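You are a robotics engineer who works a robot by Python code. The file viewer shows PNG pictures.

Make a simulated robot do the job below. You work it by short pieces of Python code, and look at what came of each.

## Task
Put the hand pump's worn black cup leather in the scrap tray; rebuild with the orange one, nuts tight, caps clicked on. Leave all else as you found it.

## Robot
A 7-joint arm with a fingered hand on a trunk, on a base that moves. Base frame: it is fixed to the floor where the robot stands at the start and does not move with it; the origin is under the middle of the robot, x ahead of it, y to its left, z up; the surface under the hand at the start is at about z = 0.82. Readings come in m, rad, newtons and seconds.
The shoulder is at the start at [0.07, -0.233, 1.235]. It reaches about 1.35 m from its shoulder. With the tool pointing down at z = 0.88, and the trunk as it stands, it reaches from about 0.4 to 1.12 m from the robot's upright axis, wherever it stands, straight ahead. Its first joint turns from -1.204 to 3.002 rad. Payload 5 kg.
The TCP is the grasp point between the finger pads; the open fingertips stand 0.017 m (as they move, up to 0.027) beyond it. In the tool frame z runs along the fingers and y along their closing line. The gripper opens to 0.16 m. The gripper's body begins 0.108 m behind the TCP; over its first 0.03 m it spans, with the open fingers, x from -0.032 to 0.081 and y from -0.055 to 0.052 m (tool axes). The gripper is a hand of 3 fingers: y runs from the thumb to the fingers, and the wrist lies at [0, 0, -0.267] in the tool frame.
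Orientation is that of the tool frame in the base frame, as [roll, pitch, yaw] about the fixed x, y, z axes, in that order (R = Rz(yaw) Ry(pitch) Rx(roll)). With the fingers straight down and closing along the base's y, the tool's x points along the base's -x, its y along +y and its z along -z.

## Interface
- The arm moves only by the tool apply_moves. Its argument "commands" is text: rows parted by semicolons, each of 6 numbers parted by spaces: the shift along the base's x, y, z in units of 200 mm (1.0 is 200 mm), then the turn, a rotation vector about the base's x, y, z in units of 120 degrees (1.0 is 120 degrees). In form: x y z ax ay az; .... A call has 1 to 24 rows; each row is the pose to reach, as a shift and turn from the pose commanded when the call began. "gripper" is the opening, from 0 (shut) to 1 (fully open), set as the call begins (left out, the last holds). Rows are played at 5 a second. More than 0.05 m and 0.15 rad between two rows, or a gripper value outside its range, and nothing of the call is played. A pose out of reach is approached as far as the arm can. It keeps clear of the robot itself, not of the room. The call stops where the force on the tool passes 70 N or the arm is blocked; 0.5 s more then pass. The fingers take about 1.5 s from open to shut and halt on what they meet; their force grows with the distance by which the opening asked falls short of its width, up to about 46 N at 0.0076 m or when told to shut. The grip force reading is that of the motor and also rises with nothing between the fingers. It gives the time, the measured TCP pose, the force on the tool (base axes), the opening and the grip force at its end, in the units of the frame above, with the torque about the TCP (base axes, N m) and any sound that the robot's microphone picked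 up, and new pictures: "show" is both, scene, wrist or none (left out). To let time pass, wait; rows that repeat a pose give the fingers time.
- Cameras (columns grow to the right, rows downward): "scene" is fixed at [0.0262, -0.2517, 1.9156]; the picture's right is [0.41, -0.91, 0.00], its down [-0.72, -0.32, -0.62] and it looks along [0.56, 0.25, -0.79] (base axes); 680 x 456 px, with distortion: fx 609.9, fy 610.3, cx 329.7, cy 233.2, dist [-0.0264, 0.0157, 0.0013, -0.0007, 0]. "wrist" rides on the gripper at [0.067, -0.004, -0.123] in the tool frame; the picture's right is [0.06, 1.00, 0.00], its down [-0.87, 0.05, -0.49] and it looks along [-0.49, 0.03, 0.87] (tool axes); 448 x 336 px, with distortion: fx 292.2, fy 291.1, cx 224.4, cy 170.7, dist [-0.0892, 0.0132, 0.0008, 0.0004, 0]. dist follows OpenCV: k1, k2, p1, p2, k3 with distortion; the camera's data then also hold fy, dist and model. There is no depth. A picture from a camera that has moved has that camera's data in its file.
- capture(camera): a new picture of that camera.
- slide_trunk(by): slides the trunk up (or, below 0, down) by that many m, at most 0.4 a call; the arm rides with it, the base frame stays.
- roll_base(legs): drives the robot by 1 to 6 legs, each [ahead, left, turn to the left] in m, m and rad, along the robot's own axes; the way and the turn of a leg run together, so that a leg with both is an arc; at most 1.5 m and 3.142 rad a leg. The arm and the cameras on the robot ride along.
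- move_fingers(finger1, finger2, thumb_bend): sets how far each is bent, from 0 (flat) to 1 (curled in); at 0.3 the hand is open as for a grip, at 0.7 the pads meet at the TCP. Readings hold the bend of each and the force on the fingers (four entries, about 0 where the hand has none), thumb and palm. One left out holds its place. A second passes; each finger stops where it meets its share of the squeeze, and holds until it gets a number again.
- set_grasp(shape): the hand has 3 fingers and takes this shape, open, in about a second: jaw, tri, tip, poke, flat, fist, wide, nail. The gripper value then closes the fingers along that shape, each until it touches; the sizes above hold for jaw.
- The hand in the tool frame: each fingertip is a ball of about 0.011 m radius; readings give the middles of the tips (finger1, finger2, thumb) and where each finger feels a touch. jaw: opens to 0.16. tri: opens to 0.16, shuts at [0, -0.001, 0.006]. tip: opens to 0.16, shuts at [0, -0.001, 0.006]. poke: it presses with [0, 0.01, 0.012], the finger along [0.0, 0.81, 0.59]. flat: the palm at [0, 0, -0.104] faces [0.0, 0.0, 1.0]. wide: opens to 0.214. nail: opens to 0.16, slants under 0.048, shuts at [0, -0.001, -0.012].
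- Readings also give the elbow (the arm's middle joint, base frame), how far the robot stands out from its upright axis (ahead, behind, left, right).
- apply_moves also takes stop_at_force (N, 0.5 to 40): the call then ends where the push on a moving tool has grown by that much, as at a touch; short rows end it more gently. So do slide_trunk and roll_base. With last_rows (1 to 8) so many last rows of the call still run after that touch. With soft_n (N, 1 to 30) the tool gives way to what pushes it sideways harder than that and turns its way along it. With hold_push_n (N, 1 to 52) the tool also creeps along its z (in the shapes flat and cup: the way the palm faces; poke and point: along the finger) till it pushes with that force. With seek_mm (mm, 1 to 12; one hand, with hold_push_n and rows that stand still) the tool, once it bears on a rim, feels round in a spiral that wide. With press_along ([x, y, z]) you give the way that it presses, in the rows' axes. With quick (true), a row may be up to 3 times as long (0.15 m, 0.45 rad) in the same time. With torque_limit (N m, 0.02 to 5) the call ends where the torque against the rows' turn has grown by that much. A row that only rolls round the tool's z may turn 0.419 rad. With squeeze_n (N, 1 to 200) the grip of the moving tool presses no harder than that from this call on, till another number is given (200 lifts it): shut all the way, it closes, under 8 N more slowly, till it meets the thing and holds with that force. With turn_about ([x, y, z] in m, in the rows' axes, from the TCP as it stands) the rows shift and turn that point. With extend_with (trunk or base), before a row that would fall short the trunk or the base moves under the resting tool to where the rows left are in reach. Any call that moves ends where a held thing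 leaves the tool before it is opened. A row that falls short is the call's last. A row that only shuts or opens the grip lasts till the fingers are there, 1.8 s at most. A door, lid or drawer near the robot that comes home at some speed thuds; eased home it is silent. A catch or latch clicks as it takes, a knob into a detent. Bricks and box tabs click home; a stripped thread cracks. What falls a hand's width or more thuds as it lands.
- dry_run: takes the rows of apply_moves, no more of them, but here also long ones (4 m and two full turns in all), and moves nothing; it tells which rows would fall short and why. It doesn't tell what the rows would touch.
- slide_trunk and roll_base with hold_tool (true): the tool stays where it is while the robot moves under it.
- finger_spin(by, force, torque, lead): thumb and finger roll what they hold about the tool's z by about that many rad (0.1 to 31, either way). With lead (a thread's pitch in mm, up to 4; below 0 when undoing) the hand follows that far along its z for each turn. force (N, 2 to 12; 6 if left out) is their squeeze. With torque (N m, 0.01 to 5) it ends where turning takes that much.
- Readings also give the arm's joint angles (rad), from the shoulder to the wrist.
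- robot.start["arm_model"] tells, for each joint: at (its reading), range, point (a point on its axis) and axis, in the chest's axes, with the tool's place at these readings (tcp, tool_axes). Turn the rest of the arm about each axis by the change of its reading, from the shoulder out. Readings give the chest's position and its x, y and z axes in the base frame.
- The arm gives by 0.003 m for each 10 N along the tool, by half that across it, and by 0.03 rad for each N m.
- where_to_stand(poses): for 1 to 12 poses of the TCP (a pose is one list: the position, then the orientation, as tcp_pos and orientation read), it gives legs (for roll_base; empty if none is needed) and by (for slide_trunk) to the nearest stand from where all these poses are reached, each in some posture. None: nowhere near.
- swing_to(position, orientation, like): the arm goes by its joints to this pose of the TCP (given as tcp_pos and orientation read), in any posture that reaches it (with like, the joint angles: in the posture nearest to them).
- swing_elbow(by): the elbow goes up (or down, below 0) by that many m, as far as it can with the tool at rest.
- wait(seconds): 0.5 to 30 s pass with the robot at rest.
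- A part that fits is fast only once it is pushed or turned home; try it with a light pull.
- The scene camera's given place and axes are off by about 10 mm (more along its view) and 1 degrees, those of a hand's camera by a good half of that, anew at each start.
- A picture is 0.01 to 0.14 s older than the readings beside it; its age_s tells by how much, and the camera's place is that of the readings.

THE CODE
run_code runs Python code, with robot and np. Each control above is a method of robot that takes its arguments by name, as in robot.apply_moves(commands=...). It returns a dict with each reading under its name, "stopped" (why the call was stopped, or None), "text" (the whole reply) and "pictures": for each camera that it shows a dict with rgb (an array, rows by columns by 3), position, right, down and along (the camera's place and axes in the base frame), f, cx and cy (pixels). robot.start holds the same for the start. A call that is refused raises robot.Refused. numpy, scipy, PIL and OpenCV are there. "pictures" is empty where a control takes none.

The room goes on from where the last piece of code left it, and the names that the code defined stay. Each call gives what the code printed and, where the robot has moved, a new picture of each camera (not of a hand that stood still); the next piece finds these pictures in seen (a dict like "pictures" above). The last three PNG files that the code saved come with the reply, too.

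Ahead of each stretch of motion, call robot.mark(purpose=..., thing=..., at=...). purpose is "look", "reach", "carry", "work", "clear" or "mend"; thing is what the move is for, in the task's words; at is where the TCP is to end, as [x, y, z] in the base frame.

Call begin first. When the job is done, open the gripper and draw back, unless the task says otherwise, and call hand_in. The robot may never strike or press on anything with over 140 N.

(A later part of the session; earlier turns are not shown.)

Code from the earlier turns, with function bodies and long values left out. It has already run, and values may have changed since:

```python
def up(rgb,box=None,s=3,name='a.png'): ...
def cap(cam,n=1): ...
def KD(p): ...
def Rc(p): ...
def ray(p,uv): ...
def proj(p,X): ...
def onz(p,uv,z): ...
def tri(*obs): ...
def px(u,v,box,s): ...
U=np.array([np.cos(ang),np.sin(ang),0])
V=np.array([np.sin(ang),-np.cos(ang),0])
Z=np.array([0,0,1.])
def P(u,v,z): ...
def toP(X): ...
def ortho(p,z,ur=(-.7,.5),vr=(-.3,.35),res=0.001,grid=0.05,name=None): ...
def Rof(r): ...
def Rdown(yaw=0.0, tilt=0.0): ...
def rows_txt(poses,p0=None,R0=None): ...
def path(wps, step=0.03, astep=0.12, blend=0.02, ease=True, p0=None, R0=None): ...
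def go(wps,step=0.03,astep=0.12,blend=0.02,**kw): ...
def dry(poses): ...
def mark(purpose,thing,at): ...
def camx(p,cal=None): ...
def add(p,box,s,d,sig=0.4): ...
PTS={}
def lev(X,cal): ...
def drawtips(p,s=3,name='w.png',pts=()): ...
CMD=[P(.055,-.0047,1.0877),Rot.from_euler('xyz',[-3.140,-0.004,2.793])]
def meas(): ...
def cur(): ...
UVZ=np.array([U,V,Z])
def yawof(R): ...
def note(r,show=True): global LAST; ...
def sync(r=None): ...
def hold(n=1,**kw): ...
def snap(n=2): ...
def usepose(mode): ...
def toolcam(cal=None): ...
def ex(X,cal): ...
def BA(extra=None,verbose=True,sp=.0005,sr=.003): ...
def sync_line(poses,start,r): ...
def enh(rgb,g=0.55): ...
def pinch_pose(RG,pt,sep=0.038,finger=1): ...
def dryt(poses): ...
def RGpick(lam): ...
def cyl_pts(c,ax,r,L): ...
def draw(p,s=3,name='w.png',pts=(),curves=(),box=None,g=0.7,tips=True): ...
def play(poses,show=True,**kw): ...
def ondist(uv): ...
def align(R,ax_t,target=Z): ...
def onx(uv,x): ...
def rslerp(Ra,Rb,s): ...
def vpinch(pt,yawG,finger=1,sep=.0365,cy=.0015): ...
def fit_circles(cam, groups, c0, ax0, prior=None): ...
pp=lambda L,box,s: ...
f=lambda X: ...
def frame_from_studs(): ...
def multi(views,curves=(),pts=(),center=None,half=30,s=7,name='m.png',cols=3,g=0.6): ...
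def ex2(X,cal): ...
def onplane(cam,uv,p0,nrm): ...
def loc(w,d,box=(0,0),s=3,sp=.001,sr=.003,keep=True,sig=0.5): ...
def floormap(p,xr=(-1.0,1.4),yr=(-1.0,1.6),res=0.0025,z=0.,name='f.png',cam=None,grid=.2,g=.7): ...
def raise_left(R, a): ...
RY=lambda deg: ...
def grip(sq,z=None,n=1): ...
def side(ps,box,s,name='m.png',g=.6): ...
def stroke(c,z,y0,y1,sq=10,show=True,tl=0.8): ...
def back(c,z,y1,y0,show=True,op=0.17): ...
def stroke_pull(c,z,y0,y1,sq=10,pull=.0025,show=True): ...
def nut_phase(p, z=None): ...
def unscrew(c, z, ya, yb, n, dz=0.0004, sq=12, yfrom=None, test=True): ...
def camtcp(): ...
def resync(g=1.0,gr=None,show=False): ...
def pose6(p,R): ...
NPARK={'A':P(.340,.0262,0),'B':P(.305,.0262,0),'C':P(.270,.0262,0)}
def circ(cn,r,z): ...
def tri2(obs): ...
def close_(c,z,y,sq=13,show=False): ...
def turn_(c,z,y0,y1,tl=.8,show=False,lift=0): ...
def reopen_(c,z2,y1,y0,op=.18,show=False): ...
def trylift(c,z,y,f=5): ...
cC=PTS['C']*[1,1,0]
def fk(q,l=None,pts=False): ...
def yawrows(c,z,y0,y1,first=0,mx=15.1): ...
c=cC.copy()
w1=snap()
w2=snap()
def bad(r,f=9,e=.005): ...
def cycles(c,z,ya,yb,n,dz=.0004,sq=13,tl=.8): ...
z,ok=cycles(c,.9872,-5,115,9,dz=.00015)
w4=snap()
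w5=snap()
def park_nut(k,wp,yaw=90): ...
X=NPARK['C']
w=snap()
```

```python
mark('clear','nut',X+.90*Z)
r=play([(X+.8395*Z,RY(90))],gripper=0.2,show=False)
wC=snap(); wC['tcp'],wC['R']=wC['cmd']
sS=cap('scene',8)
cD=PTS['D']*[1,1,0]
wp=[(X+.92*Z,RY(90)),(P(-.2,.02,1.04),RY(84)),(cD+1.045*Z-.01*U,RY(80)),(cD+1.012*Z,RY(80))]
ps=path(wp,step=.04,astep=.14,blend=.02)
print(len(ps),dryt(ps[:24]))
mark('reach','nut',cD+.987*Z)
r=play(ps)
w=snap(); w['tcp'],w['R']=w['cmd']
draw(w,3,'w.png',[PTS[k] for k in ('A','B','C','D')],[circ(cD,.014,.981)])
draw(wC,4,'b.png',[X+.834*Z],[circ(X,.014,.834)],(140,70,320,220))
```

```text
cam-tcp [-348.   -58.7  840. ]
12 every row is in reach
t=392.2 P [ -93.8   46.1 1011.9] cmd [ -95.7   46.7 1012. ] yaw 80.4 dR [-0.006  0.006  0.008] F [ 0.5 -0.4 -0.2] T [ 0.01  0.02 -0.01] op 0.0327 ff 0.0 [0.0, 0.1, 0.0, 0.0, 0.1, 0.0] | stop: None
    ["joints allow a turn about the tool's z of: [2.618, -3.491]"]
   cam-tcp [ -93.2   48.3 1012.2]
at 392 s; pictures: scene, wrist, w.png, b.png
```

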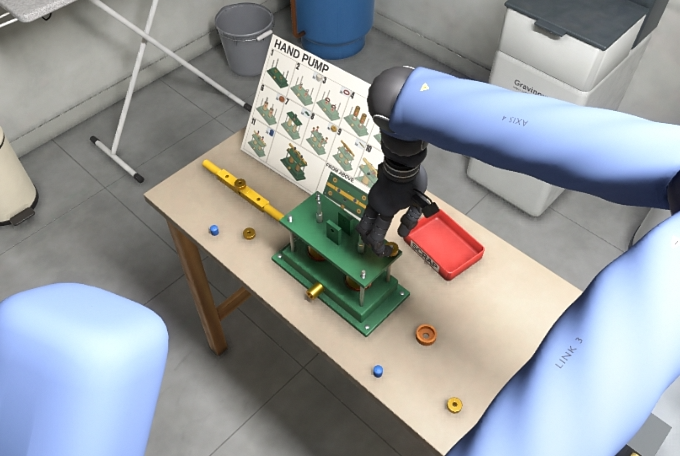

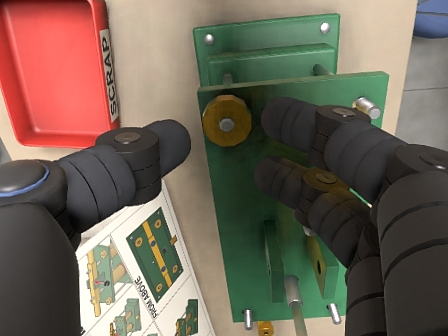

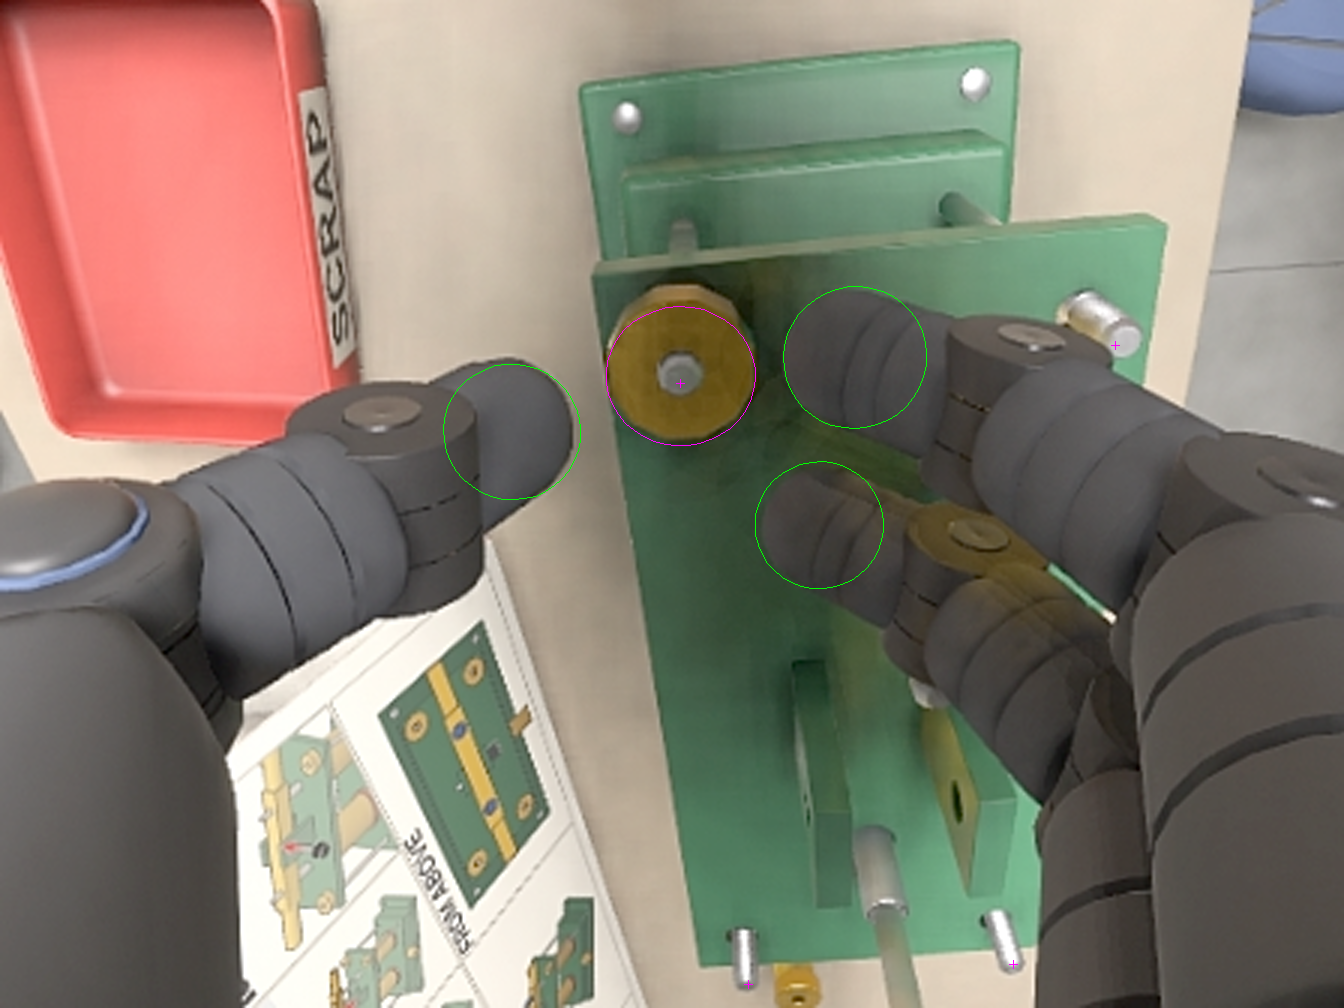

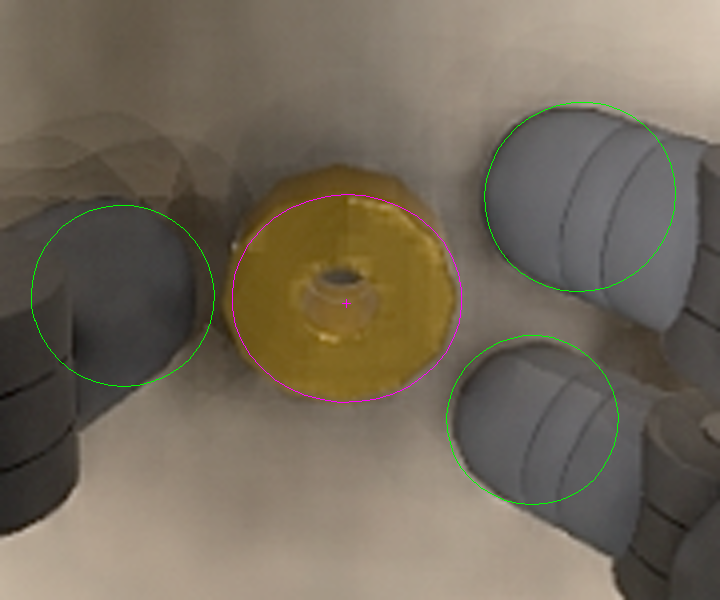

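```python
d=loc(w,{'D':(680,376),'C':(1123,339),'B':(745,983),'A':(1011,965)},keep=False,sp=.002,sr=.006,sig=.6)
print('meas',(toP(meas()[0])*1000).round(1), 'true',(toP(w['tcp'])*1000).round(1))
```

```text
loc d [ 2.   0.2 -1.6] [-0.0019  0.003   0.0054] res px [ 0.2 -0.  -0.4  0.1  0.   0.1  0.3 -0.1]
meas [ -93.8   46.1 1011.9] true [ -93.6   47.  1010.4]
at 392 s; pictures: none, as the robot has not moved
```

```python
CMD[0]=CMD[0]+.0017*U+.0000*V-.0008*Z
c=cD.copy(); z=.987
r=go([(c+z*Z,RY(80))],step=.012,show=True)
mark('work','nut',c+z*Z)
r=close_(c,z,80,sq=17,show=True)
w1=snap()
r=turn_(c,z,80,200,tl=.8,show=True)
w2=snap()
multi([w1,w2],center=c+.981*Z,half=55,s=5,cols=2)
```

```text
t=393.1 P [-97.9  46.8 987.8] cmd [-95.7  46.7 987. ] yaw 80.4 dR [-0.006  0.008  0.008] F [-0.3 -1.1 -0.9] T [-0.04 -0.01 -0.02] op 0.0327 ff 0.0 [0.1, 0.0, 0.0, 0.0, 0.0, 0.1] | stop: None
    ["joints allow a turn about the tool's z of: [2.618, -3.491]"]
t=394.4 P [-97.7  47.1 988. ] cmd [-95.7  46.7 987. ] yaw 80.4 dR [-0.006  0.008  0.008] F [0.3 1.5 1.5] T [-0.04 -0.02  0.02] op 0.0169 ff 12.2 [2.9, 3.1, 0.0, 0.1, 7.3, 0.0] | stop: None
    ['mean force: [0.28, -0.02, 0.51]', 'touch: [[0.0089, 0.0088, 0.0081], [-0.0094, 0.013, 0.0082], [0.0, -0.0106, 0.0081]]', "joints allow a turn about the tool's z of: [2.618, -3.491]"]
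   cam-tcp [-96.8  46.9 988.2]
t=396.8 P [-94.8  47.2 992. ] cmd [-95.7  46.7 987. ] yaw -159.9 dR [0.005 0.011 0.002] F [ 2.1 -0.1 12.4] T [ 0.07  0.18 -0.03] op 0.0132 ff 5.4 [1.0, 0.5, 0.1, 0.0, 12.6, 0.1] | stop: None
    ['touch: [[0.0115, 0.0078, 0.0117], [-0.0083, 0.0098, 0.012], [0.0009, -0.0129, 0.0119]]', "joints allow a turn about the tool's z of: [4.712, -1.396]"]
   cam-tcp [-93.1  45.8 993.2]
(172, 92) (172, 87)
at 397 s; pictures: scene, wrist, m.png
```

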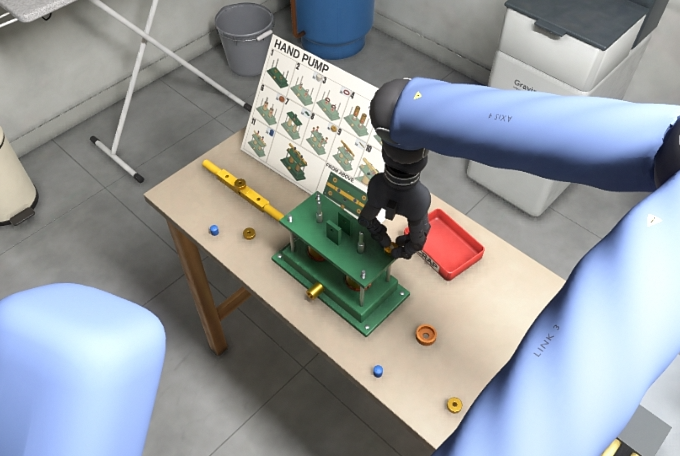

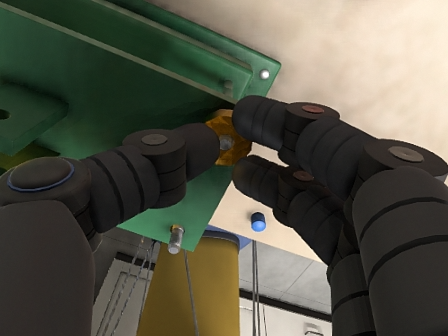

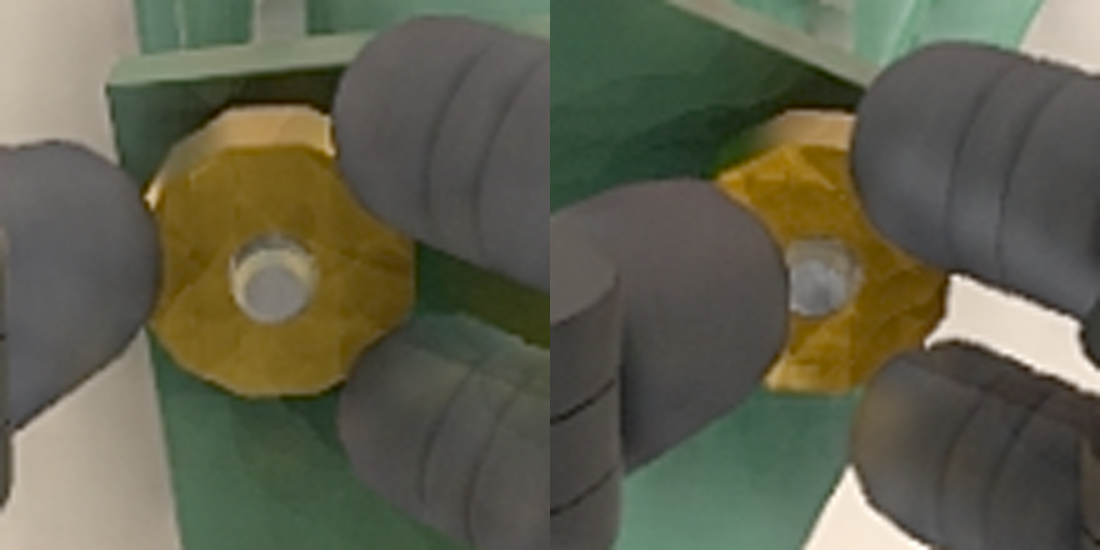

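```python
mark('mend','nut',c+.986*Z)
r=play([(c+.989*Z,RY(200))],gripper=0.2,show=True)
r=play(yawrows(c,.989,200,80),show=True)
r=play([(c+.9862*Z,RY(80))]*2,show=True)
w=snap(); w['tcp'],w['R']=w['cmd']
draw(w,3,'w.png',[PTS[k] for k in ('A','B','C','D')],[circ(cD,.014,.981)])
```

```text
t=398.1 P [-96.3  45.7 990.5] cmd [-95.7  46.7 989. ] yaw -159.9 dR [0.006 0.004 0.002] F [ 0.   0.  -0.7] T [0.01 0.01 0.03] op 0.0323 ff 0.1 [0.0, 0.0, 0.1, 0.0, 0.0, 0.1] | stop: None
    ["joints allow a turn about the tool's z of: [4.712, -1.396]"]
t=400.4 P [-96.5  46.1 990.7] cmd [-95.7  46.7 989. ] yaw 80.3 dR [-0.005  0.006  0.005] F [ 0.6  0.5 -0.8] T [ 0.    0.06 -0.02] op 0.0323 ff 0.0 [0.1, 0.0, 0.0, 0.0, 0.0, 0.0] | stop: None
    ["joints allow a turn about the tool's z of: [2.618, -3.491]"]
t=402.0 P [-96.6  45.7 986.9] cmd [-95.7  46.7 986.2] yaw 80.3 dR [-0.001  0.007  0.006] F [ 0.4 -0.   0.2] T [ 0.02 -0.02 -0.03] op 0.0323 ff 0.0 [0.0, 0.0, 0.1, 0.1, 0.0, 0.0] | stop: None
    ["joints allow a turn about the tool's z of: [2.618, -3.491]"]
   cam-tcp [-95.3  47.  988.5]
at 402 s; pictures: scene, wrist, w.png
```

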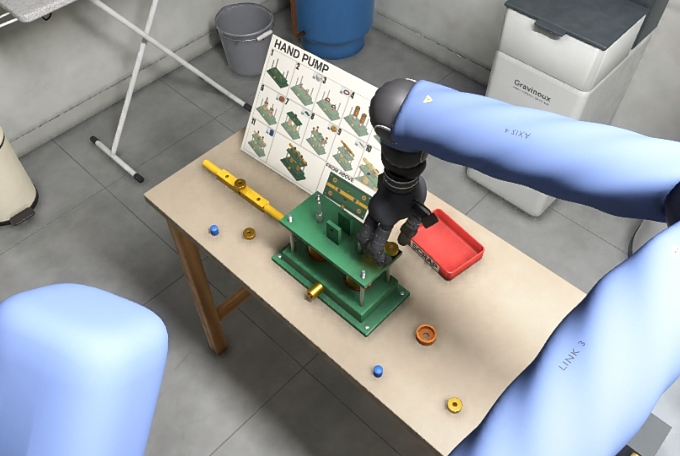

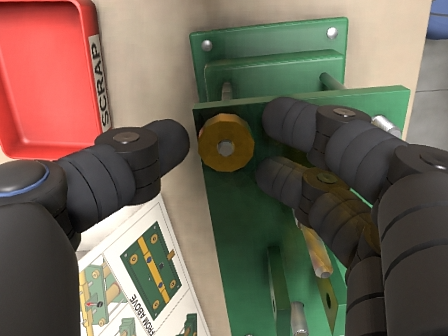

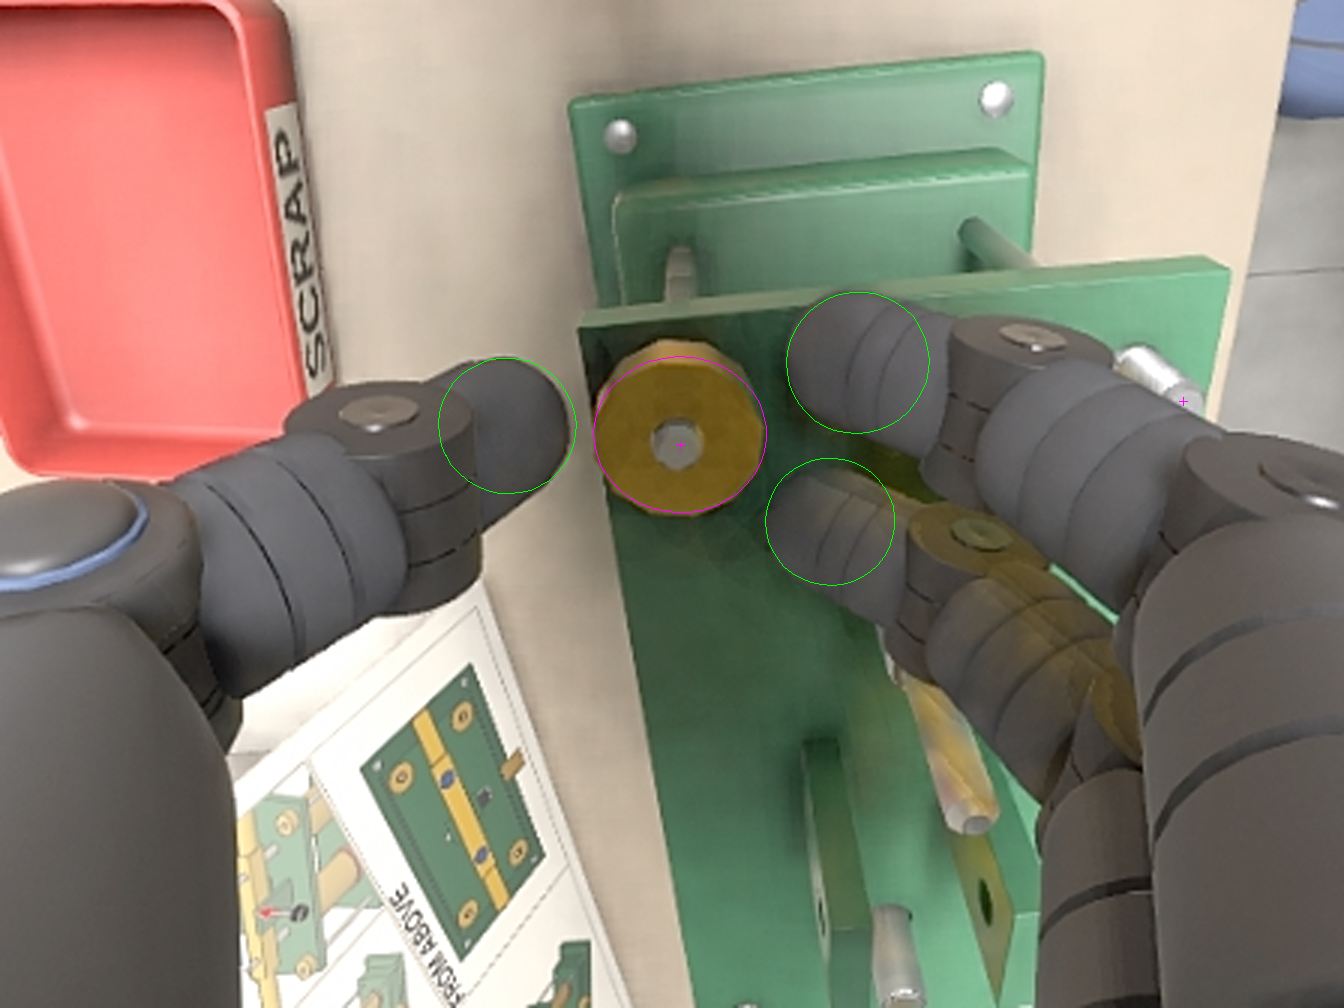

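```python
CMD[0]=CMD[0]+.0008*Z-.0003*U
z=.9862
mark('work','nut',c+z*Z)
r=play([(c+z*Z,RY(80))],show=False)
r=close_(c,z,80,sq=15,show=True)
tz=np.mean([t[2] for t in r['touch']]) if isinstance(r['touch'],list) else None
print(tz)
w1=snap()
if tz<.0072:
    r=turn_(c,z,80,200,tl=.8,show=True)
w2=snap()
multi([w1,w2],center=c+.981*Z,half=55,s=5,cols=2)
```

```text
t=403.8 P [-95.7  46.2 986.1] cmd [-95.7  46.7 986.2] yaw 80.3 dR [-0.003  0.007  0.005] F [-1.  -0.4  0.8] T [0.03 0.02 0.03] op 0.0181 ff 10.6 [2.4, 4.2, 0.1, 0.0, 5.5, 0.0] | stop: None
    ['mean force: [-0.39, -0.18, 0.23]', 'touch: [[0.0077, 0.0098, 0.0058], [-0.0107, 0.0106, 0.0068], [-0.0006, -0.0128, 0.0058]]', "joints allow a turn about the tool's z of: [2.618, -3.491]"]
0.0061333333333333335
   cam-tcp [-94.9  46.5 987.6]
t=406.1 P [-93.4  47.  986.9] cmd [-95.7  46.7 986.2] yaw -159.5 dR [0.007 0.004 0.009] F [4.2 2.2 2.8] T [-0.02  0.1  -0.01] op 0.0176 ff 15.2 [6.1, 7.6, 0.0, 0.1, 14.3, 0.1] | stop: None
    ['touch: [[0.0083, 0.0099, 0.0057], [-0.0108, 0.0087, 0.0062], [0.002, -0.0138, 0.0055]]', "joints allow a turn about the tool's z of: [4.712, -1.396]"]
   cam-tcp [-94.4  47.2 987.8]
(170, 90) (175, 92)
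at 406 s; pictures: scene, wrist, m.png
```

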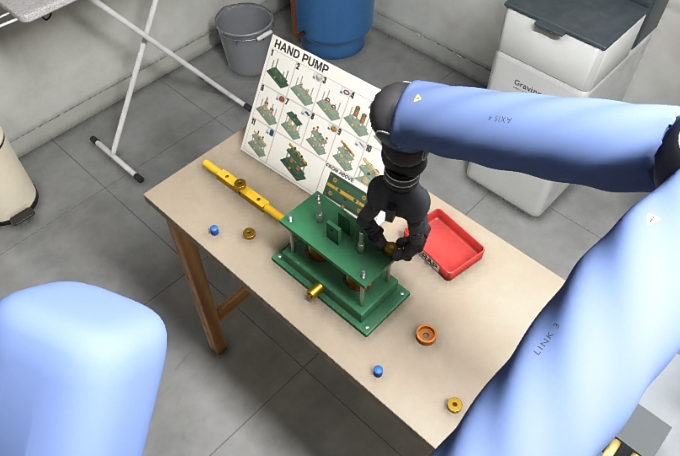

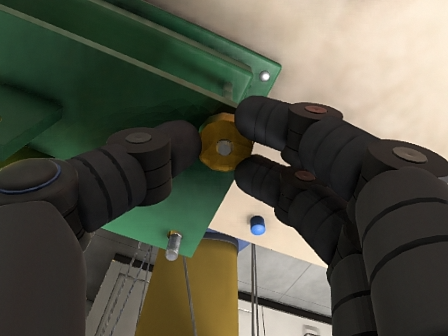

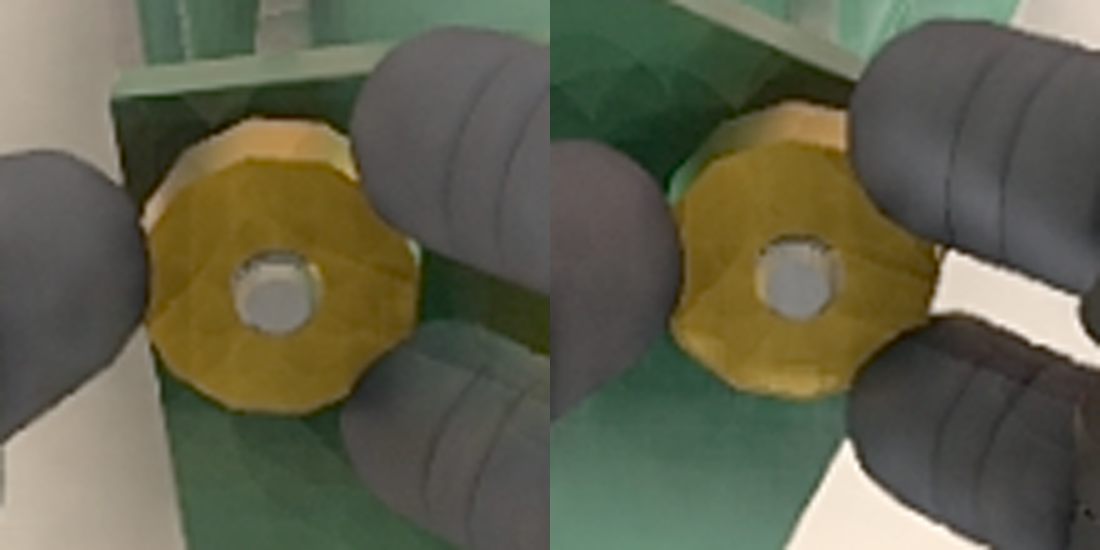

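```python
z,ok=cycles(c,.9862,80,200,8,dz=.00022)
w4=snap()
if ok: r=trylift(c,z,200)
w5=snap()
multi([w2,w4,w5],center=c+.981*Z,half=55,s=4,cols=3)
```

```text
0 z 986.4 987.2 F [ 6.2  1.6 -0.2] Tz -0.02 op 0.0155 [5.6, 5.1, 0.0, 0.1, 13.7, 0.1] t 414.4
1 z 986.6 987.0 F [ 6.7  6.1 -0.2] Tz -0.03 op 0.0168 [7.1, 5.6, 0.0, 0.0, 14.3, 0.0] t 422.1
turn None
t=422.1 P [-94.3  46.5 987. ] cmd [-95.7  46.7 986.6] yaw -159.6 dR [0.007 0.004 0.007] F [ 6.7  6.1 -0.2] T [-0.   -0.01 -0.03] op 0.0168 ff 12.7 [7.1, 5.6, 0.0, 0.0, 14.3, 0.0] | stop: None
    ['touch: [[0.0082, 0.0086, 0.0056], [-0.0113, 0.0112, 0.0061], [-0.0035, -0.0146, 0.005]]', "joints allow a turn about the tool's z of: [4.712, -1.396]"]
   cam-tcp [-94.6  47.6 987.4]
   cam-tcp [-94.6  47.6 987.4]
(175, 92) (174, 90) (174, 90)
at 422 s; pictures: scene, wrist, m.png
```

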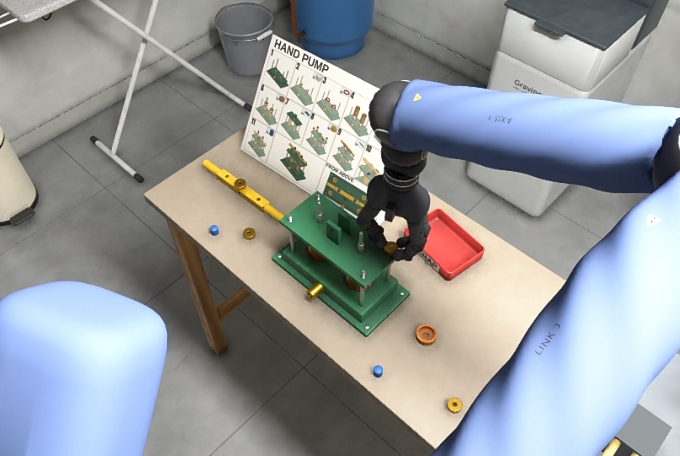

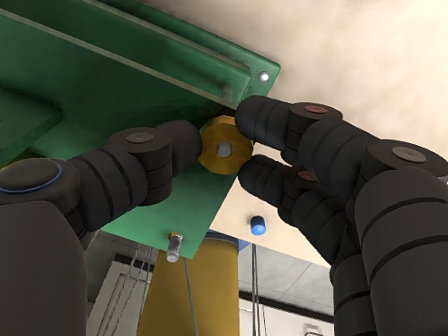

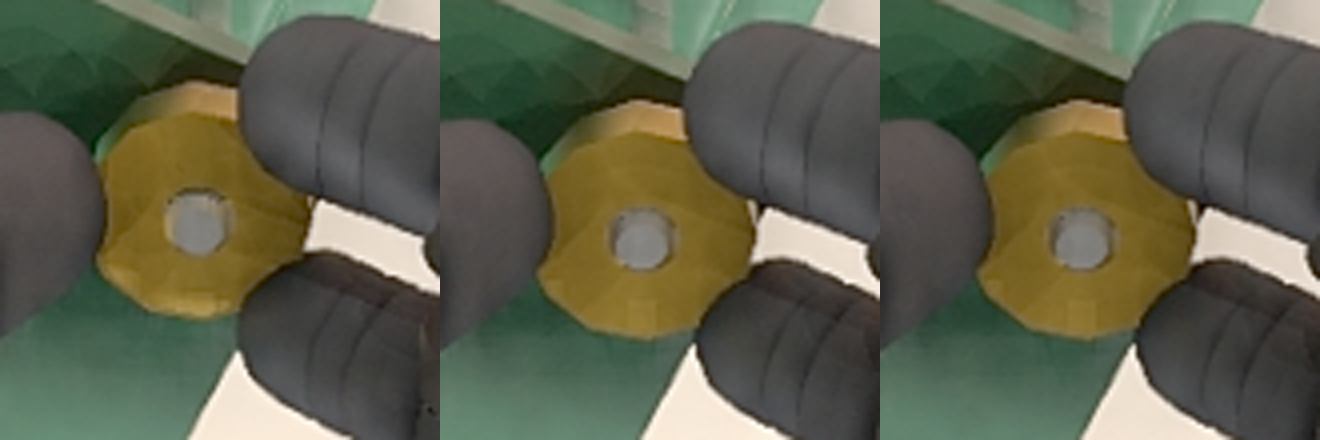

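```python
c=cD+.0009*U+.0006*V
z,ok=cycles(c,z,80,200,6,dz=.00022)
w4=snap()
if ok: r=trylift(c,z,200)
w5=snap()
multi([w2,w4,w5],center=c+.981*Z,half=55,s=4,cols=3)
```

```text
0 z 986.9 987.0 F [ 7.6 -1.3 -0.2] Tz -0.03 op 0.015 [5.3, 6.2, 0.1, 0.0, 15.1, 0.0] t 430.1
1 z 987.1 987.0 F [ 4.9 -1.8  0.9] Tz -0.04 op 0.0161 [4.8, 5.4, 0.0, 0.0, 13.8, 0.0] t 438.2
2 z 987.3 987.1 F [5.8 0.8 0.4] Tz -0.04 op 0.0178 [4.5, 6.0, 0.0, 0.0, 12.5, 0.0] t 446.1
3 z 987.5 987.7 F [ 4.5 -1.9 -0.1] Tz -0.01 op 0.0149 [5.8, 6.4, 0.0, 0.1, 14.0, 0.1] t 454.5
4 z 987.7 987.9 F [ 5.7 -0.9  0.8] Tz -0.04 op 0.0173 [5.9, 4.3, 0.0, 0.0, 13.6, 0.0] t 462.3
5 z 988.0 988.1 F [ 7.  -1.8  0.2] Tz 0.0 op 0.0186 [4.3, 5.5, 0.0, 0.1, 12.6, 0.0] t 469.9
   cam-tcp [-94.8  46.9 989.2]
lift: z 994.0 F [ 3.7 -1.6 -2.2] op 0.0185 [4.6, 5.7, 0.1, 0.0, 11.1, 0.0] None
   cam-tcp [-94.4  47.2 992.9]
(174, 90) (172, 90) (172, 82)
at 471 s; pictures: scene, wrist, m.png
```

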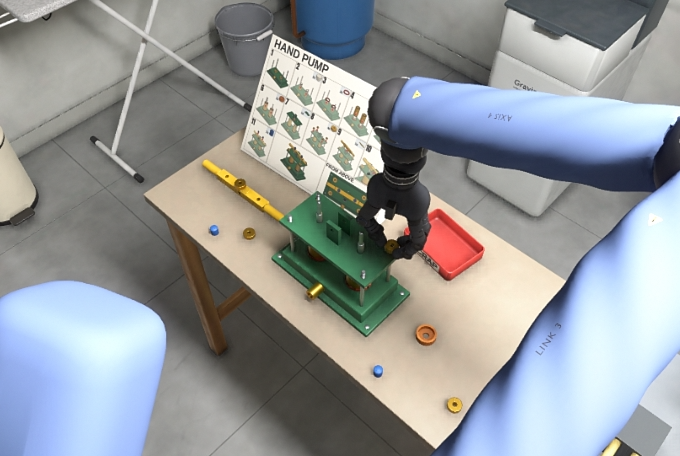

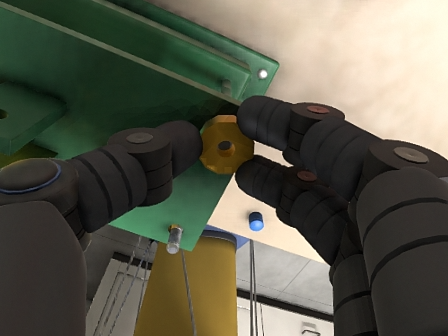

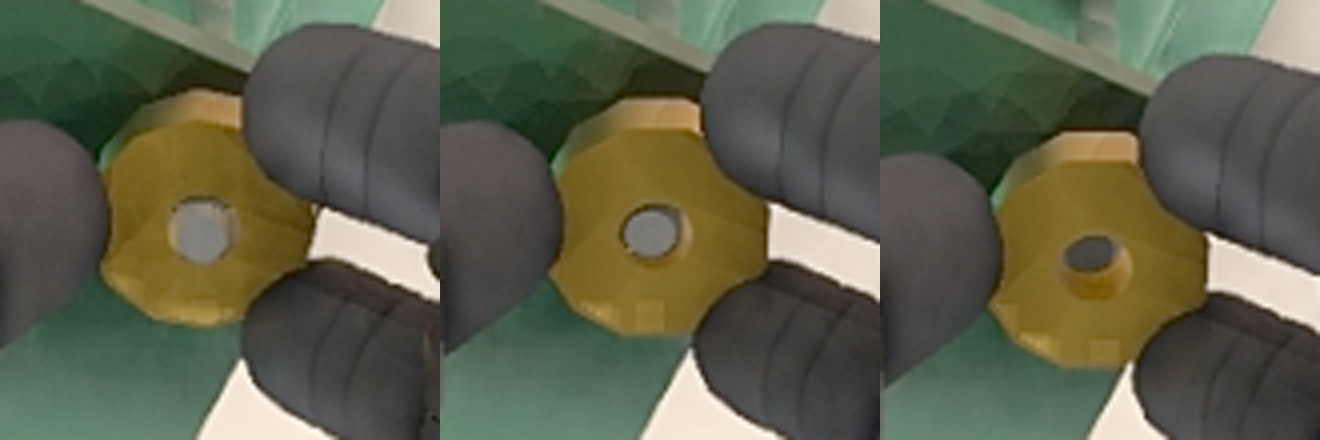

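```python
r=park_nut('D',[(c+1.025*Z,RY(200)),(P(-.19,.02,1.04),RY(150)),(P(-.28,-.05,.98),RY(100))])
X=NPARK['D']
w=snap(); draw(w,4,'w.png',[X+.82*Z],[circ(X,.014,.834)],(140,70,320,220))
```

```text
20 every row is in reach
t=475.2 P [-297.   -61.   847.7] cmd [-295.  -60.  847.] yaw 90.2 dR [0.001 0.006 0.004] F [0.3 0.2 0.4] T [-0.    0.02 -0.01] op 0.0182 ff 13.1 [5.3, 7.0, 0.0, 0.1, 9.4, 0.0] | stop: None
    ['touch: [[0.0079, 0.0103, 0.0065], [-0.0106, 0.01, 0.0058], [0.0014, -0.0115, 0.0035]]', "joints allow a turn about the tool's z of: [2.793, -3.142]"]
t=476.8 P [-295.8  -59.6  837.9] cmd [-295.   -60.   837.9] yaw 90.4 dR [-0.001  0.007  0.006] F [ 0.9 -0.7  1.8] T [-0.01 -0.03  0.04] op 0.0187 ff 13.2 [6.1, 6.6, 0.1, 0.0, 10.8, 0.0] | stop: stopped in row 6: the force on the tool changed by as much as was asked; the commanded pose now lies on the row's line, as far along as the tool got
    ['touch: [[0.0085, 0.0114, 0.0061], [-0.0095, 0.0112, 0.0047], [0.002, -0.0128, 0.0066]]', "joints allow a turn about the tool's z of: [2.793, -3.142]", "stopped in row 6: the force on the tool changed by as much as was asked; the commanded pose now lies on the row's line, as far along as the tool got"]
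   cam-tcp [-295.9  -59.6  839.5]
at 477 s; pictures: scene, wrist, w.png
```

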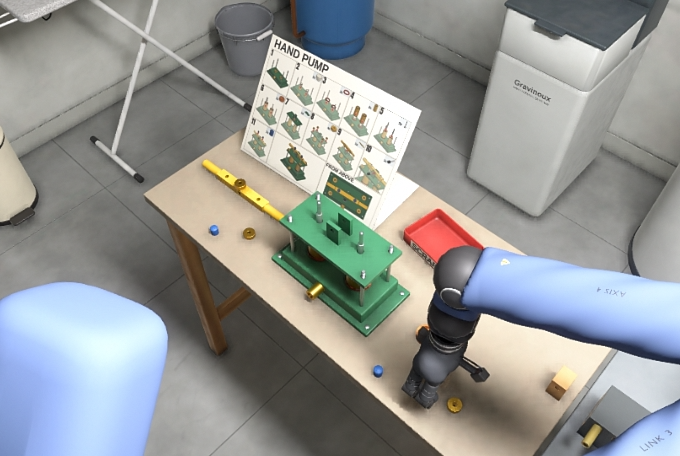

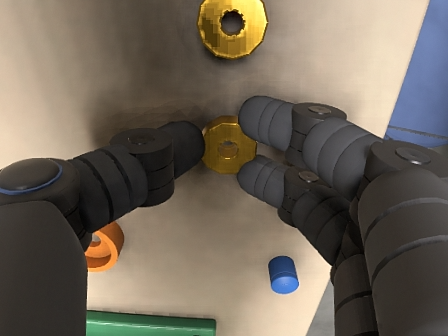

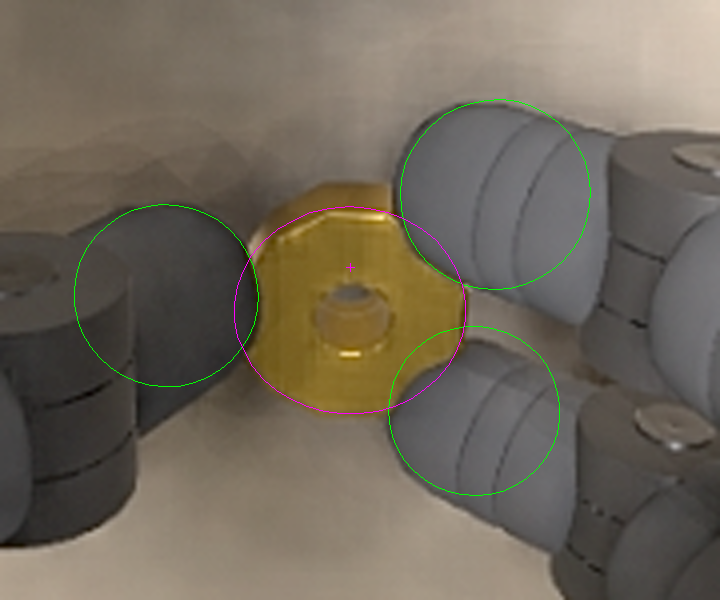

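```python
mark('clear','nut',X+.90*Z)
r=play([(X+.8388*Z,RY(90))],gripper=0.2,show=False)
wD=snap(); wD['tcp'],wD['R']=wD['cmd']
cE=P(.003,.0066,0)
r=play(path([(X+.875*Z,RY(90))],step=.02,ease=False),show=False)
wp=[(X+.95*Z+.01*U,RY(90)),(P(-.16,-.02,1.065),RY(90)),(cE+1.068*Z-.02*U,RY(90)),(cE+1.045*Z,RY(90))]
ps=path(wp,step=.04,astep=.14,blend=.02)
print(len(ps),dryt(ps[:24]))
mark('reach','top plate',cE+.994*Z)
r=play(ps,gripper=0.36)
w=snap(); w['tcp'],w['R']=w['cmd']
ear=lambda v0,v1:[P(u,v,1.015) for u,v in((-.0127,v0),(.0186,v0),(.0186,v1),(-.0127,v1),(-.0127,v0))]
draw(w,3,'w.png',[PTS[k] for k in ('A','B','C','D','pNL','pNR')],[ear(-.0136,-.0056),ear(.0188,.0268)])
draw(wD,4,'b.png',[X+.834*Z],[circ(X,.014,.834)],(140,70,320,220))
```

```text
cam-tcp [-295.4  -59.3  839.4]
13 every row is in reach
t=482.1 P [   1.6    6.1 1045.4] cmd [   3.     6.6 1045. ] yaw 90.3 dR [0.004 0.002 0.005] F [0.2 0.2 0. ] T [-0.01 -0.02 -0.01] op 0.0564 ff 0.0 [0.0, 0.0, 0.0, 0.0, 0.0, 0.0] | stop: None
    ["joints allow a turn about the tool's z of: [2.618, -3.491]"]
   cam-tcp [   3.     7.3 1046.2]
at 482 s; pictures: scene, wrist, w.png, b.png
```

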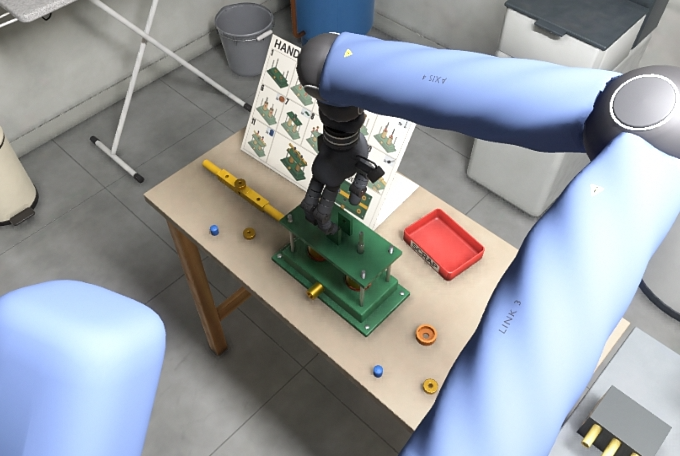

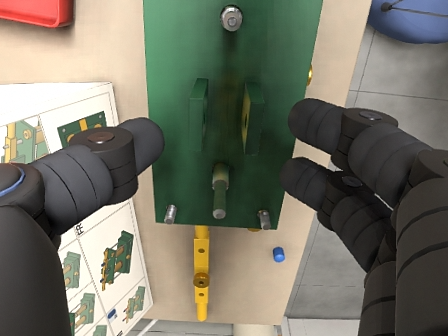

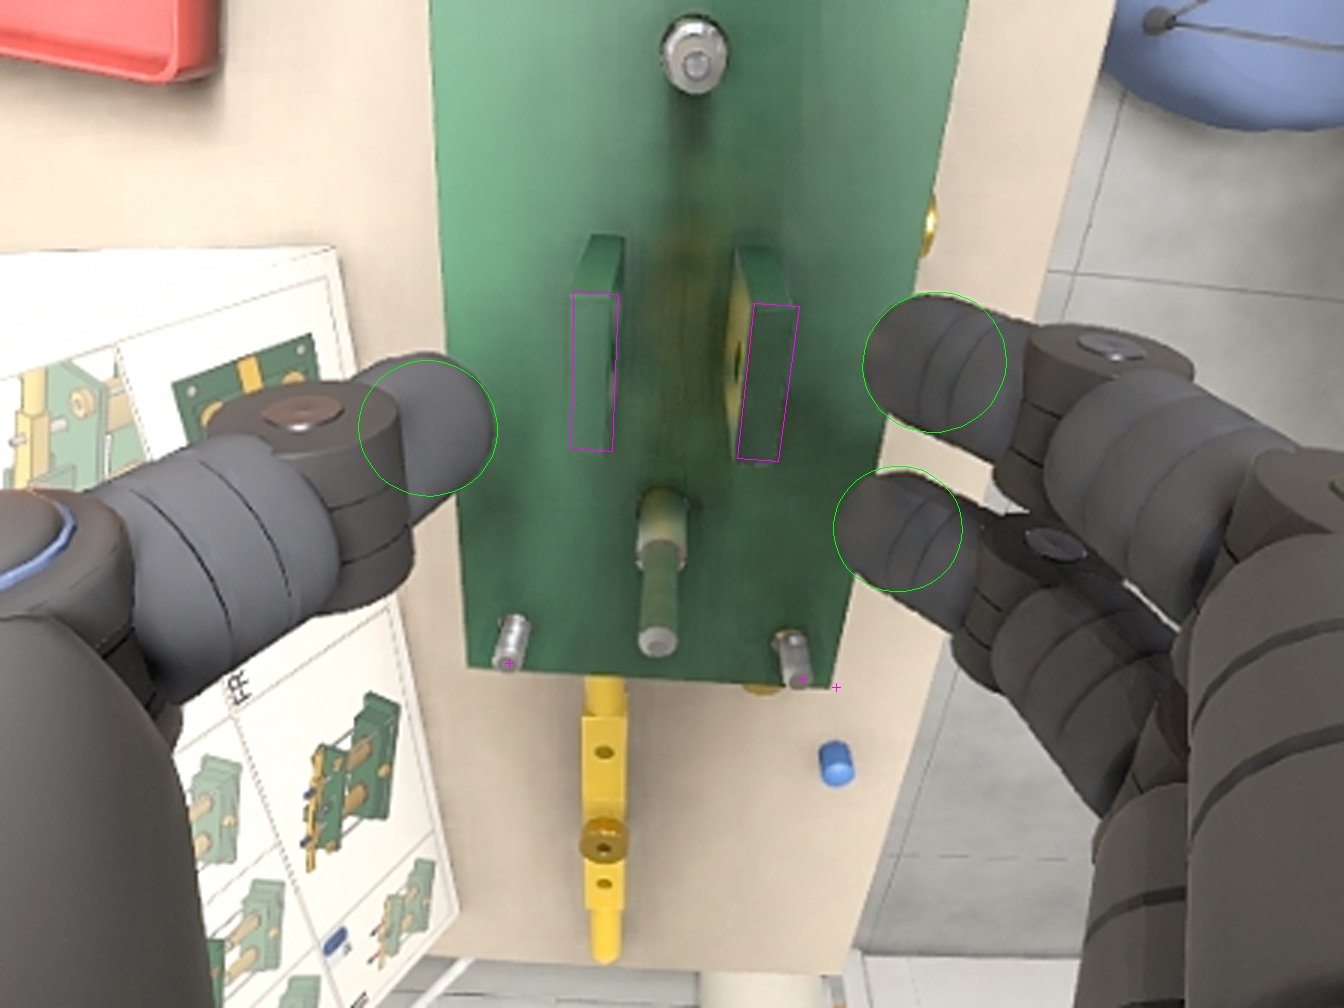

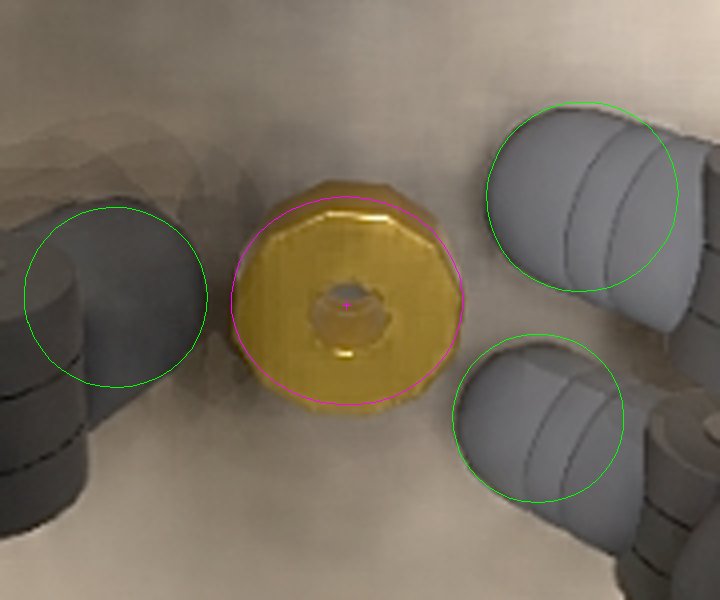

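```python
wE0=w
r=go([(cE+.994*Z,RY(90))],step=.018)
r=hold(1,gripper=0.0,squeeze_n=42)
r=hold(2)
wE1=snap(); wE1['tcp'],wE1['R']=wE1['cmd']
draw(wE1,3,'w.png',[PTS[k] for k in ('A','B','C','D','pNL','pNR')],[ear(-.0136,-.0056),ear(.0188,.0268)])
```

```text
t=483.3 P [  2.5   6.9 993.1] cmd [  3.    6.6 994. ] yaw 90.3 dR [0.002 0.004 0.005] F [-0.3  0.1  0. ] T [-0.   -0.03 -0.02] op 0.0564 ff 0.0 [0.0, 0.0, 0.1, 0.1, 0.0, 0.0] | stop: None
    ["joints allow a turn about the tool's z of: [2.618, -3.491]"]
t=484.6 P [  2.6   7.1 993.2] cmd [  3.    6.6 994. ] yaw 90.3 dR [0.002 0.004 0.005] F [1.  0.6 0.2] T [0.02 0.   0.04] op 0.0352 ff 41.7 [11.4, 10.1, 0.0, 0.0, 22.3, 0.0] | stop: None
    ['mean force: [-0.09, 0.04, 0.31]', 'touch: [[0.0123, 0.0204, 0.0068], [-0.0155, 0.0198, 0.0061], [-0.0005, -0.0208, 0.0041]]', "joints allow a turn about the tool's z of: [2.618, -3.491]"]
t=485.2 P [  2.4   7.  992.9] cmd [  3.    6.6 994. ] yaw 90.3 dR [0.004 0.004 0.005] F [ 0.2  1.2 -0.6] T [ 0.1  -0.04 -0.01] op 0.0349 ff 41.8 [20.3, 17.8, 0.0, 0.0, 39.4, 0.0] | stop: None
    ['mean force: [0.99, -0.87, 0.27]', 'touch: [[0.0138, 0.0212, 0.0062], [-0.0153, 0.0202, 0.0052], [-0.0006, -0.0209, 0.0039]]', "joints allow a turn about the tool's z of: [2.618, -3.491]"]
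   cam-tcp [  2.5   6.8 993.6]
at 485 s; pictures: scene, wrist, w.png
```

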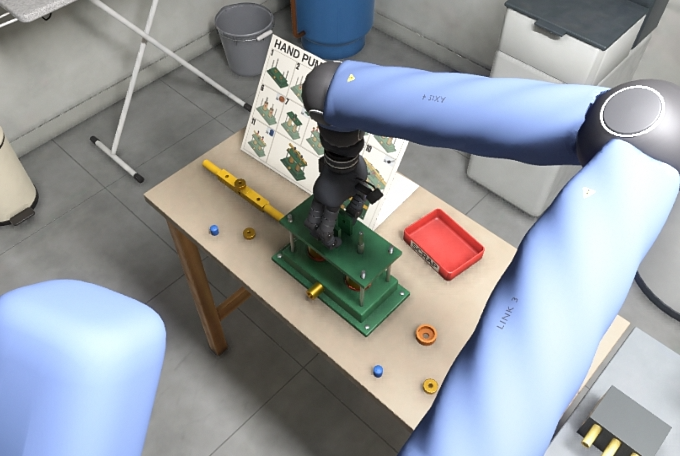

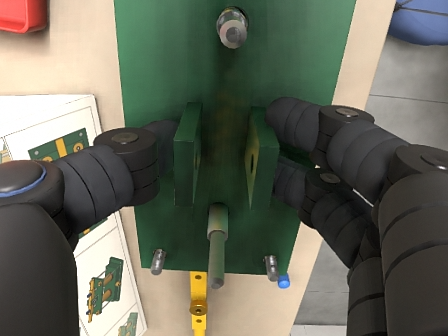

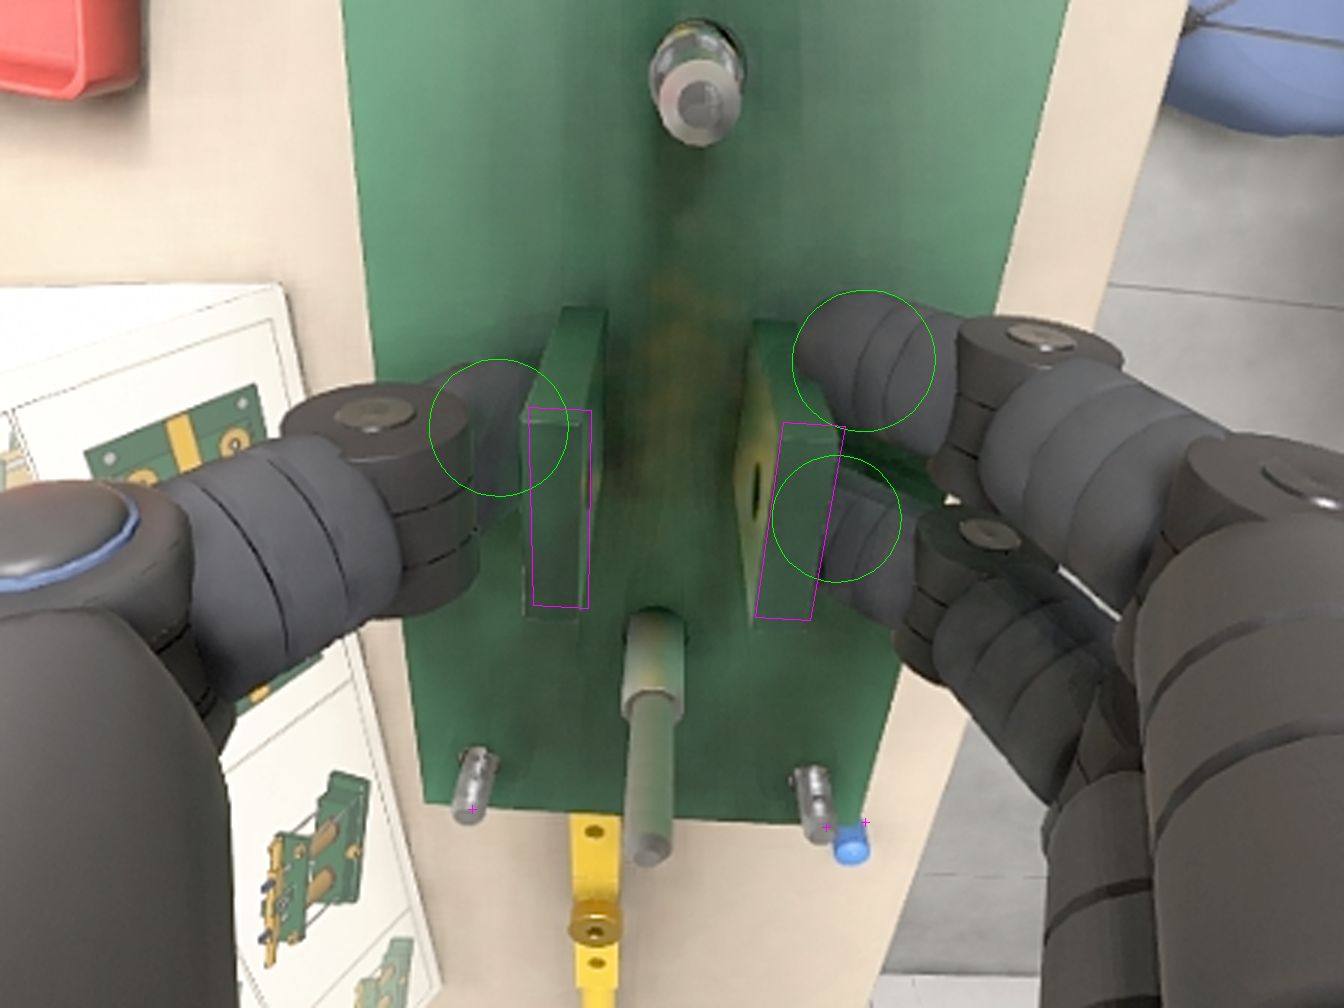

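```python
mark('carry','top plate',cE+1.085*Z)
r=play([(cE+z*Z,RY(90)) for z in (.997,1.001,1.006,1.011,1.016,1.021)],stop_at_force=25)
wE2=snap(); wE2['tcp'],wE2['R']=wE2['cmd']
draw(wE2,3,'w.png',[PTS[k] for k in ('A','B','C','D')],[])
s=cap('scene',3); up(s['rgb'],(260,180,420,330),6,'s.png')
```

```text
t=486.8 P [   2.1    7.2 1021.5] cmd [   3.     6.6 1021. ] yaw 90.3 dR [0.002 0.004 0.005] F [ 0.  -0.2 -7.7] T [ 0.06 -0.    0.03] op 0.0349 ff 41.6 [20.7, 18.3, 0.1, 0.0, 38.6, 0.1] | stop: None
    ['touch: [[0.0129, 0.0211, 0.0061], [-0.0159, 0.0201, 0.0052], [0.0003, -0.0201, 0.0045]]', "joints allow a turn about the tool's z of: [2.618, -3.491]"]
   cam-tcp [   2.7    7.4 1022.5]
at 487 s; pictures: scene, wrist, w.png, s.png
```

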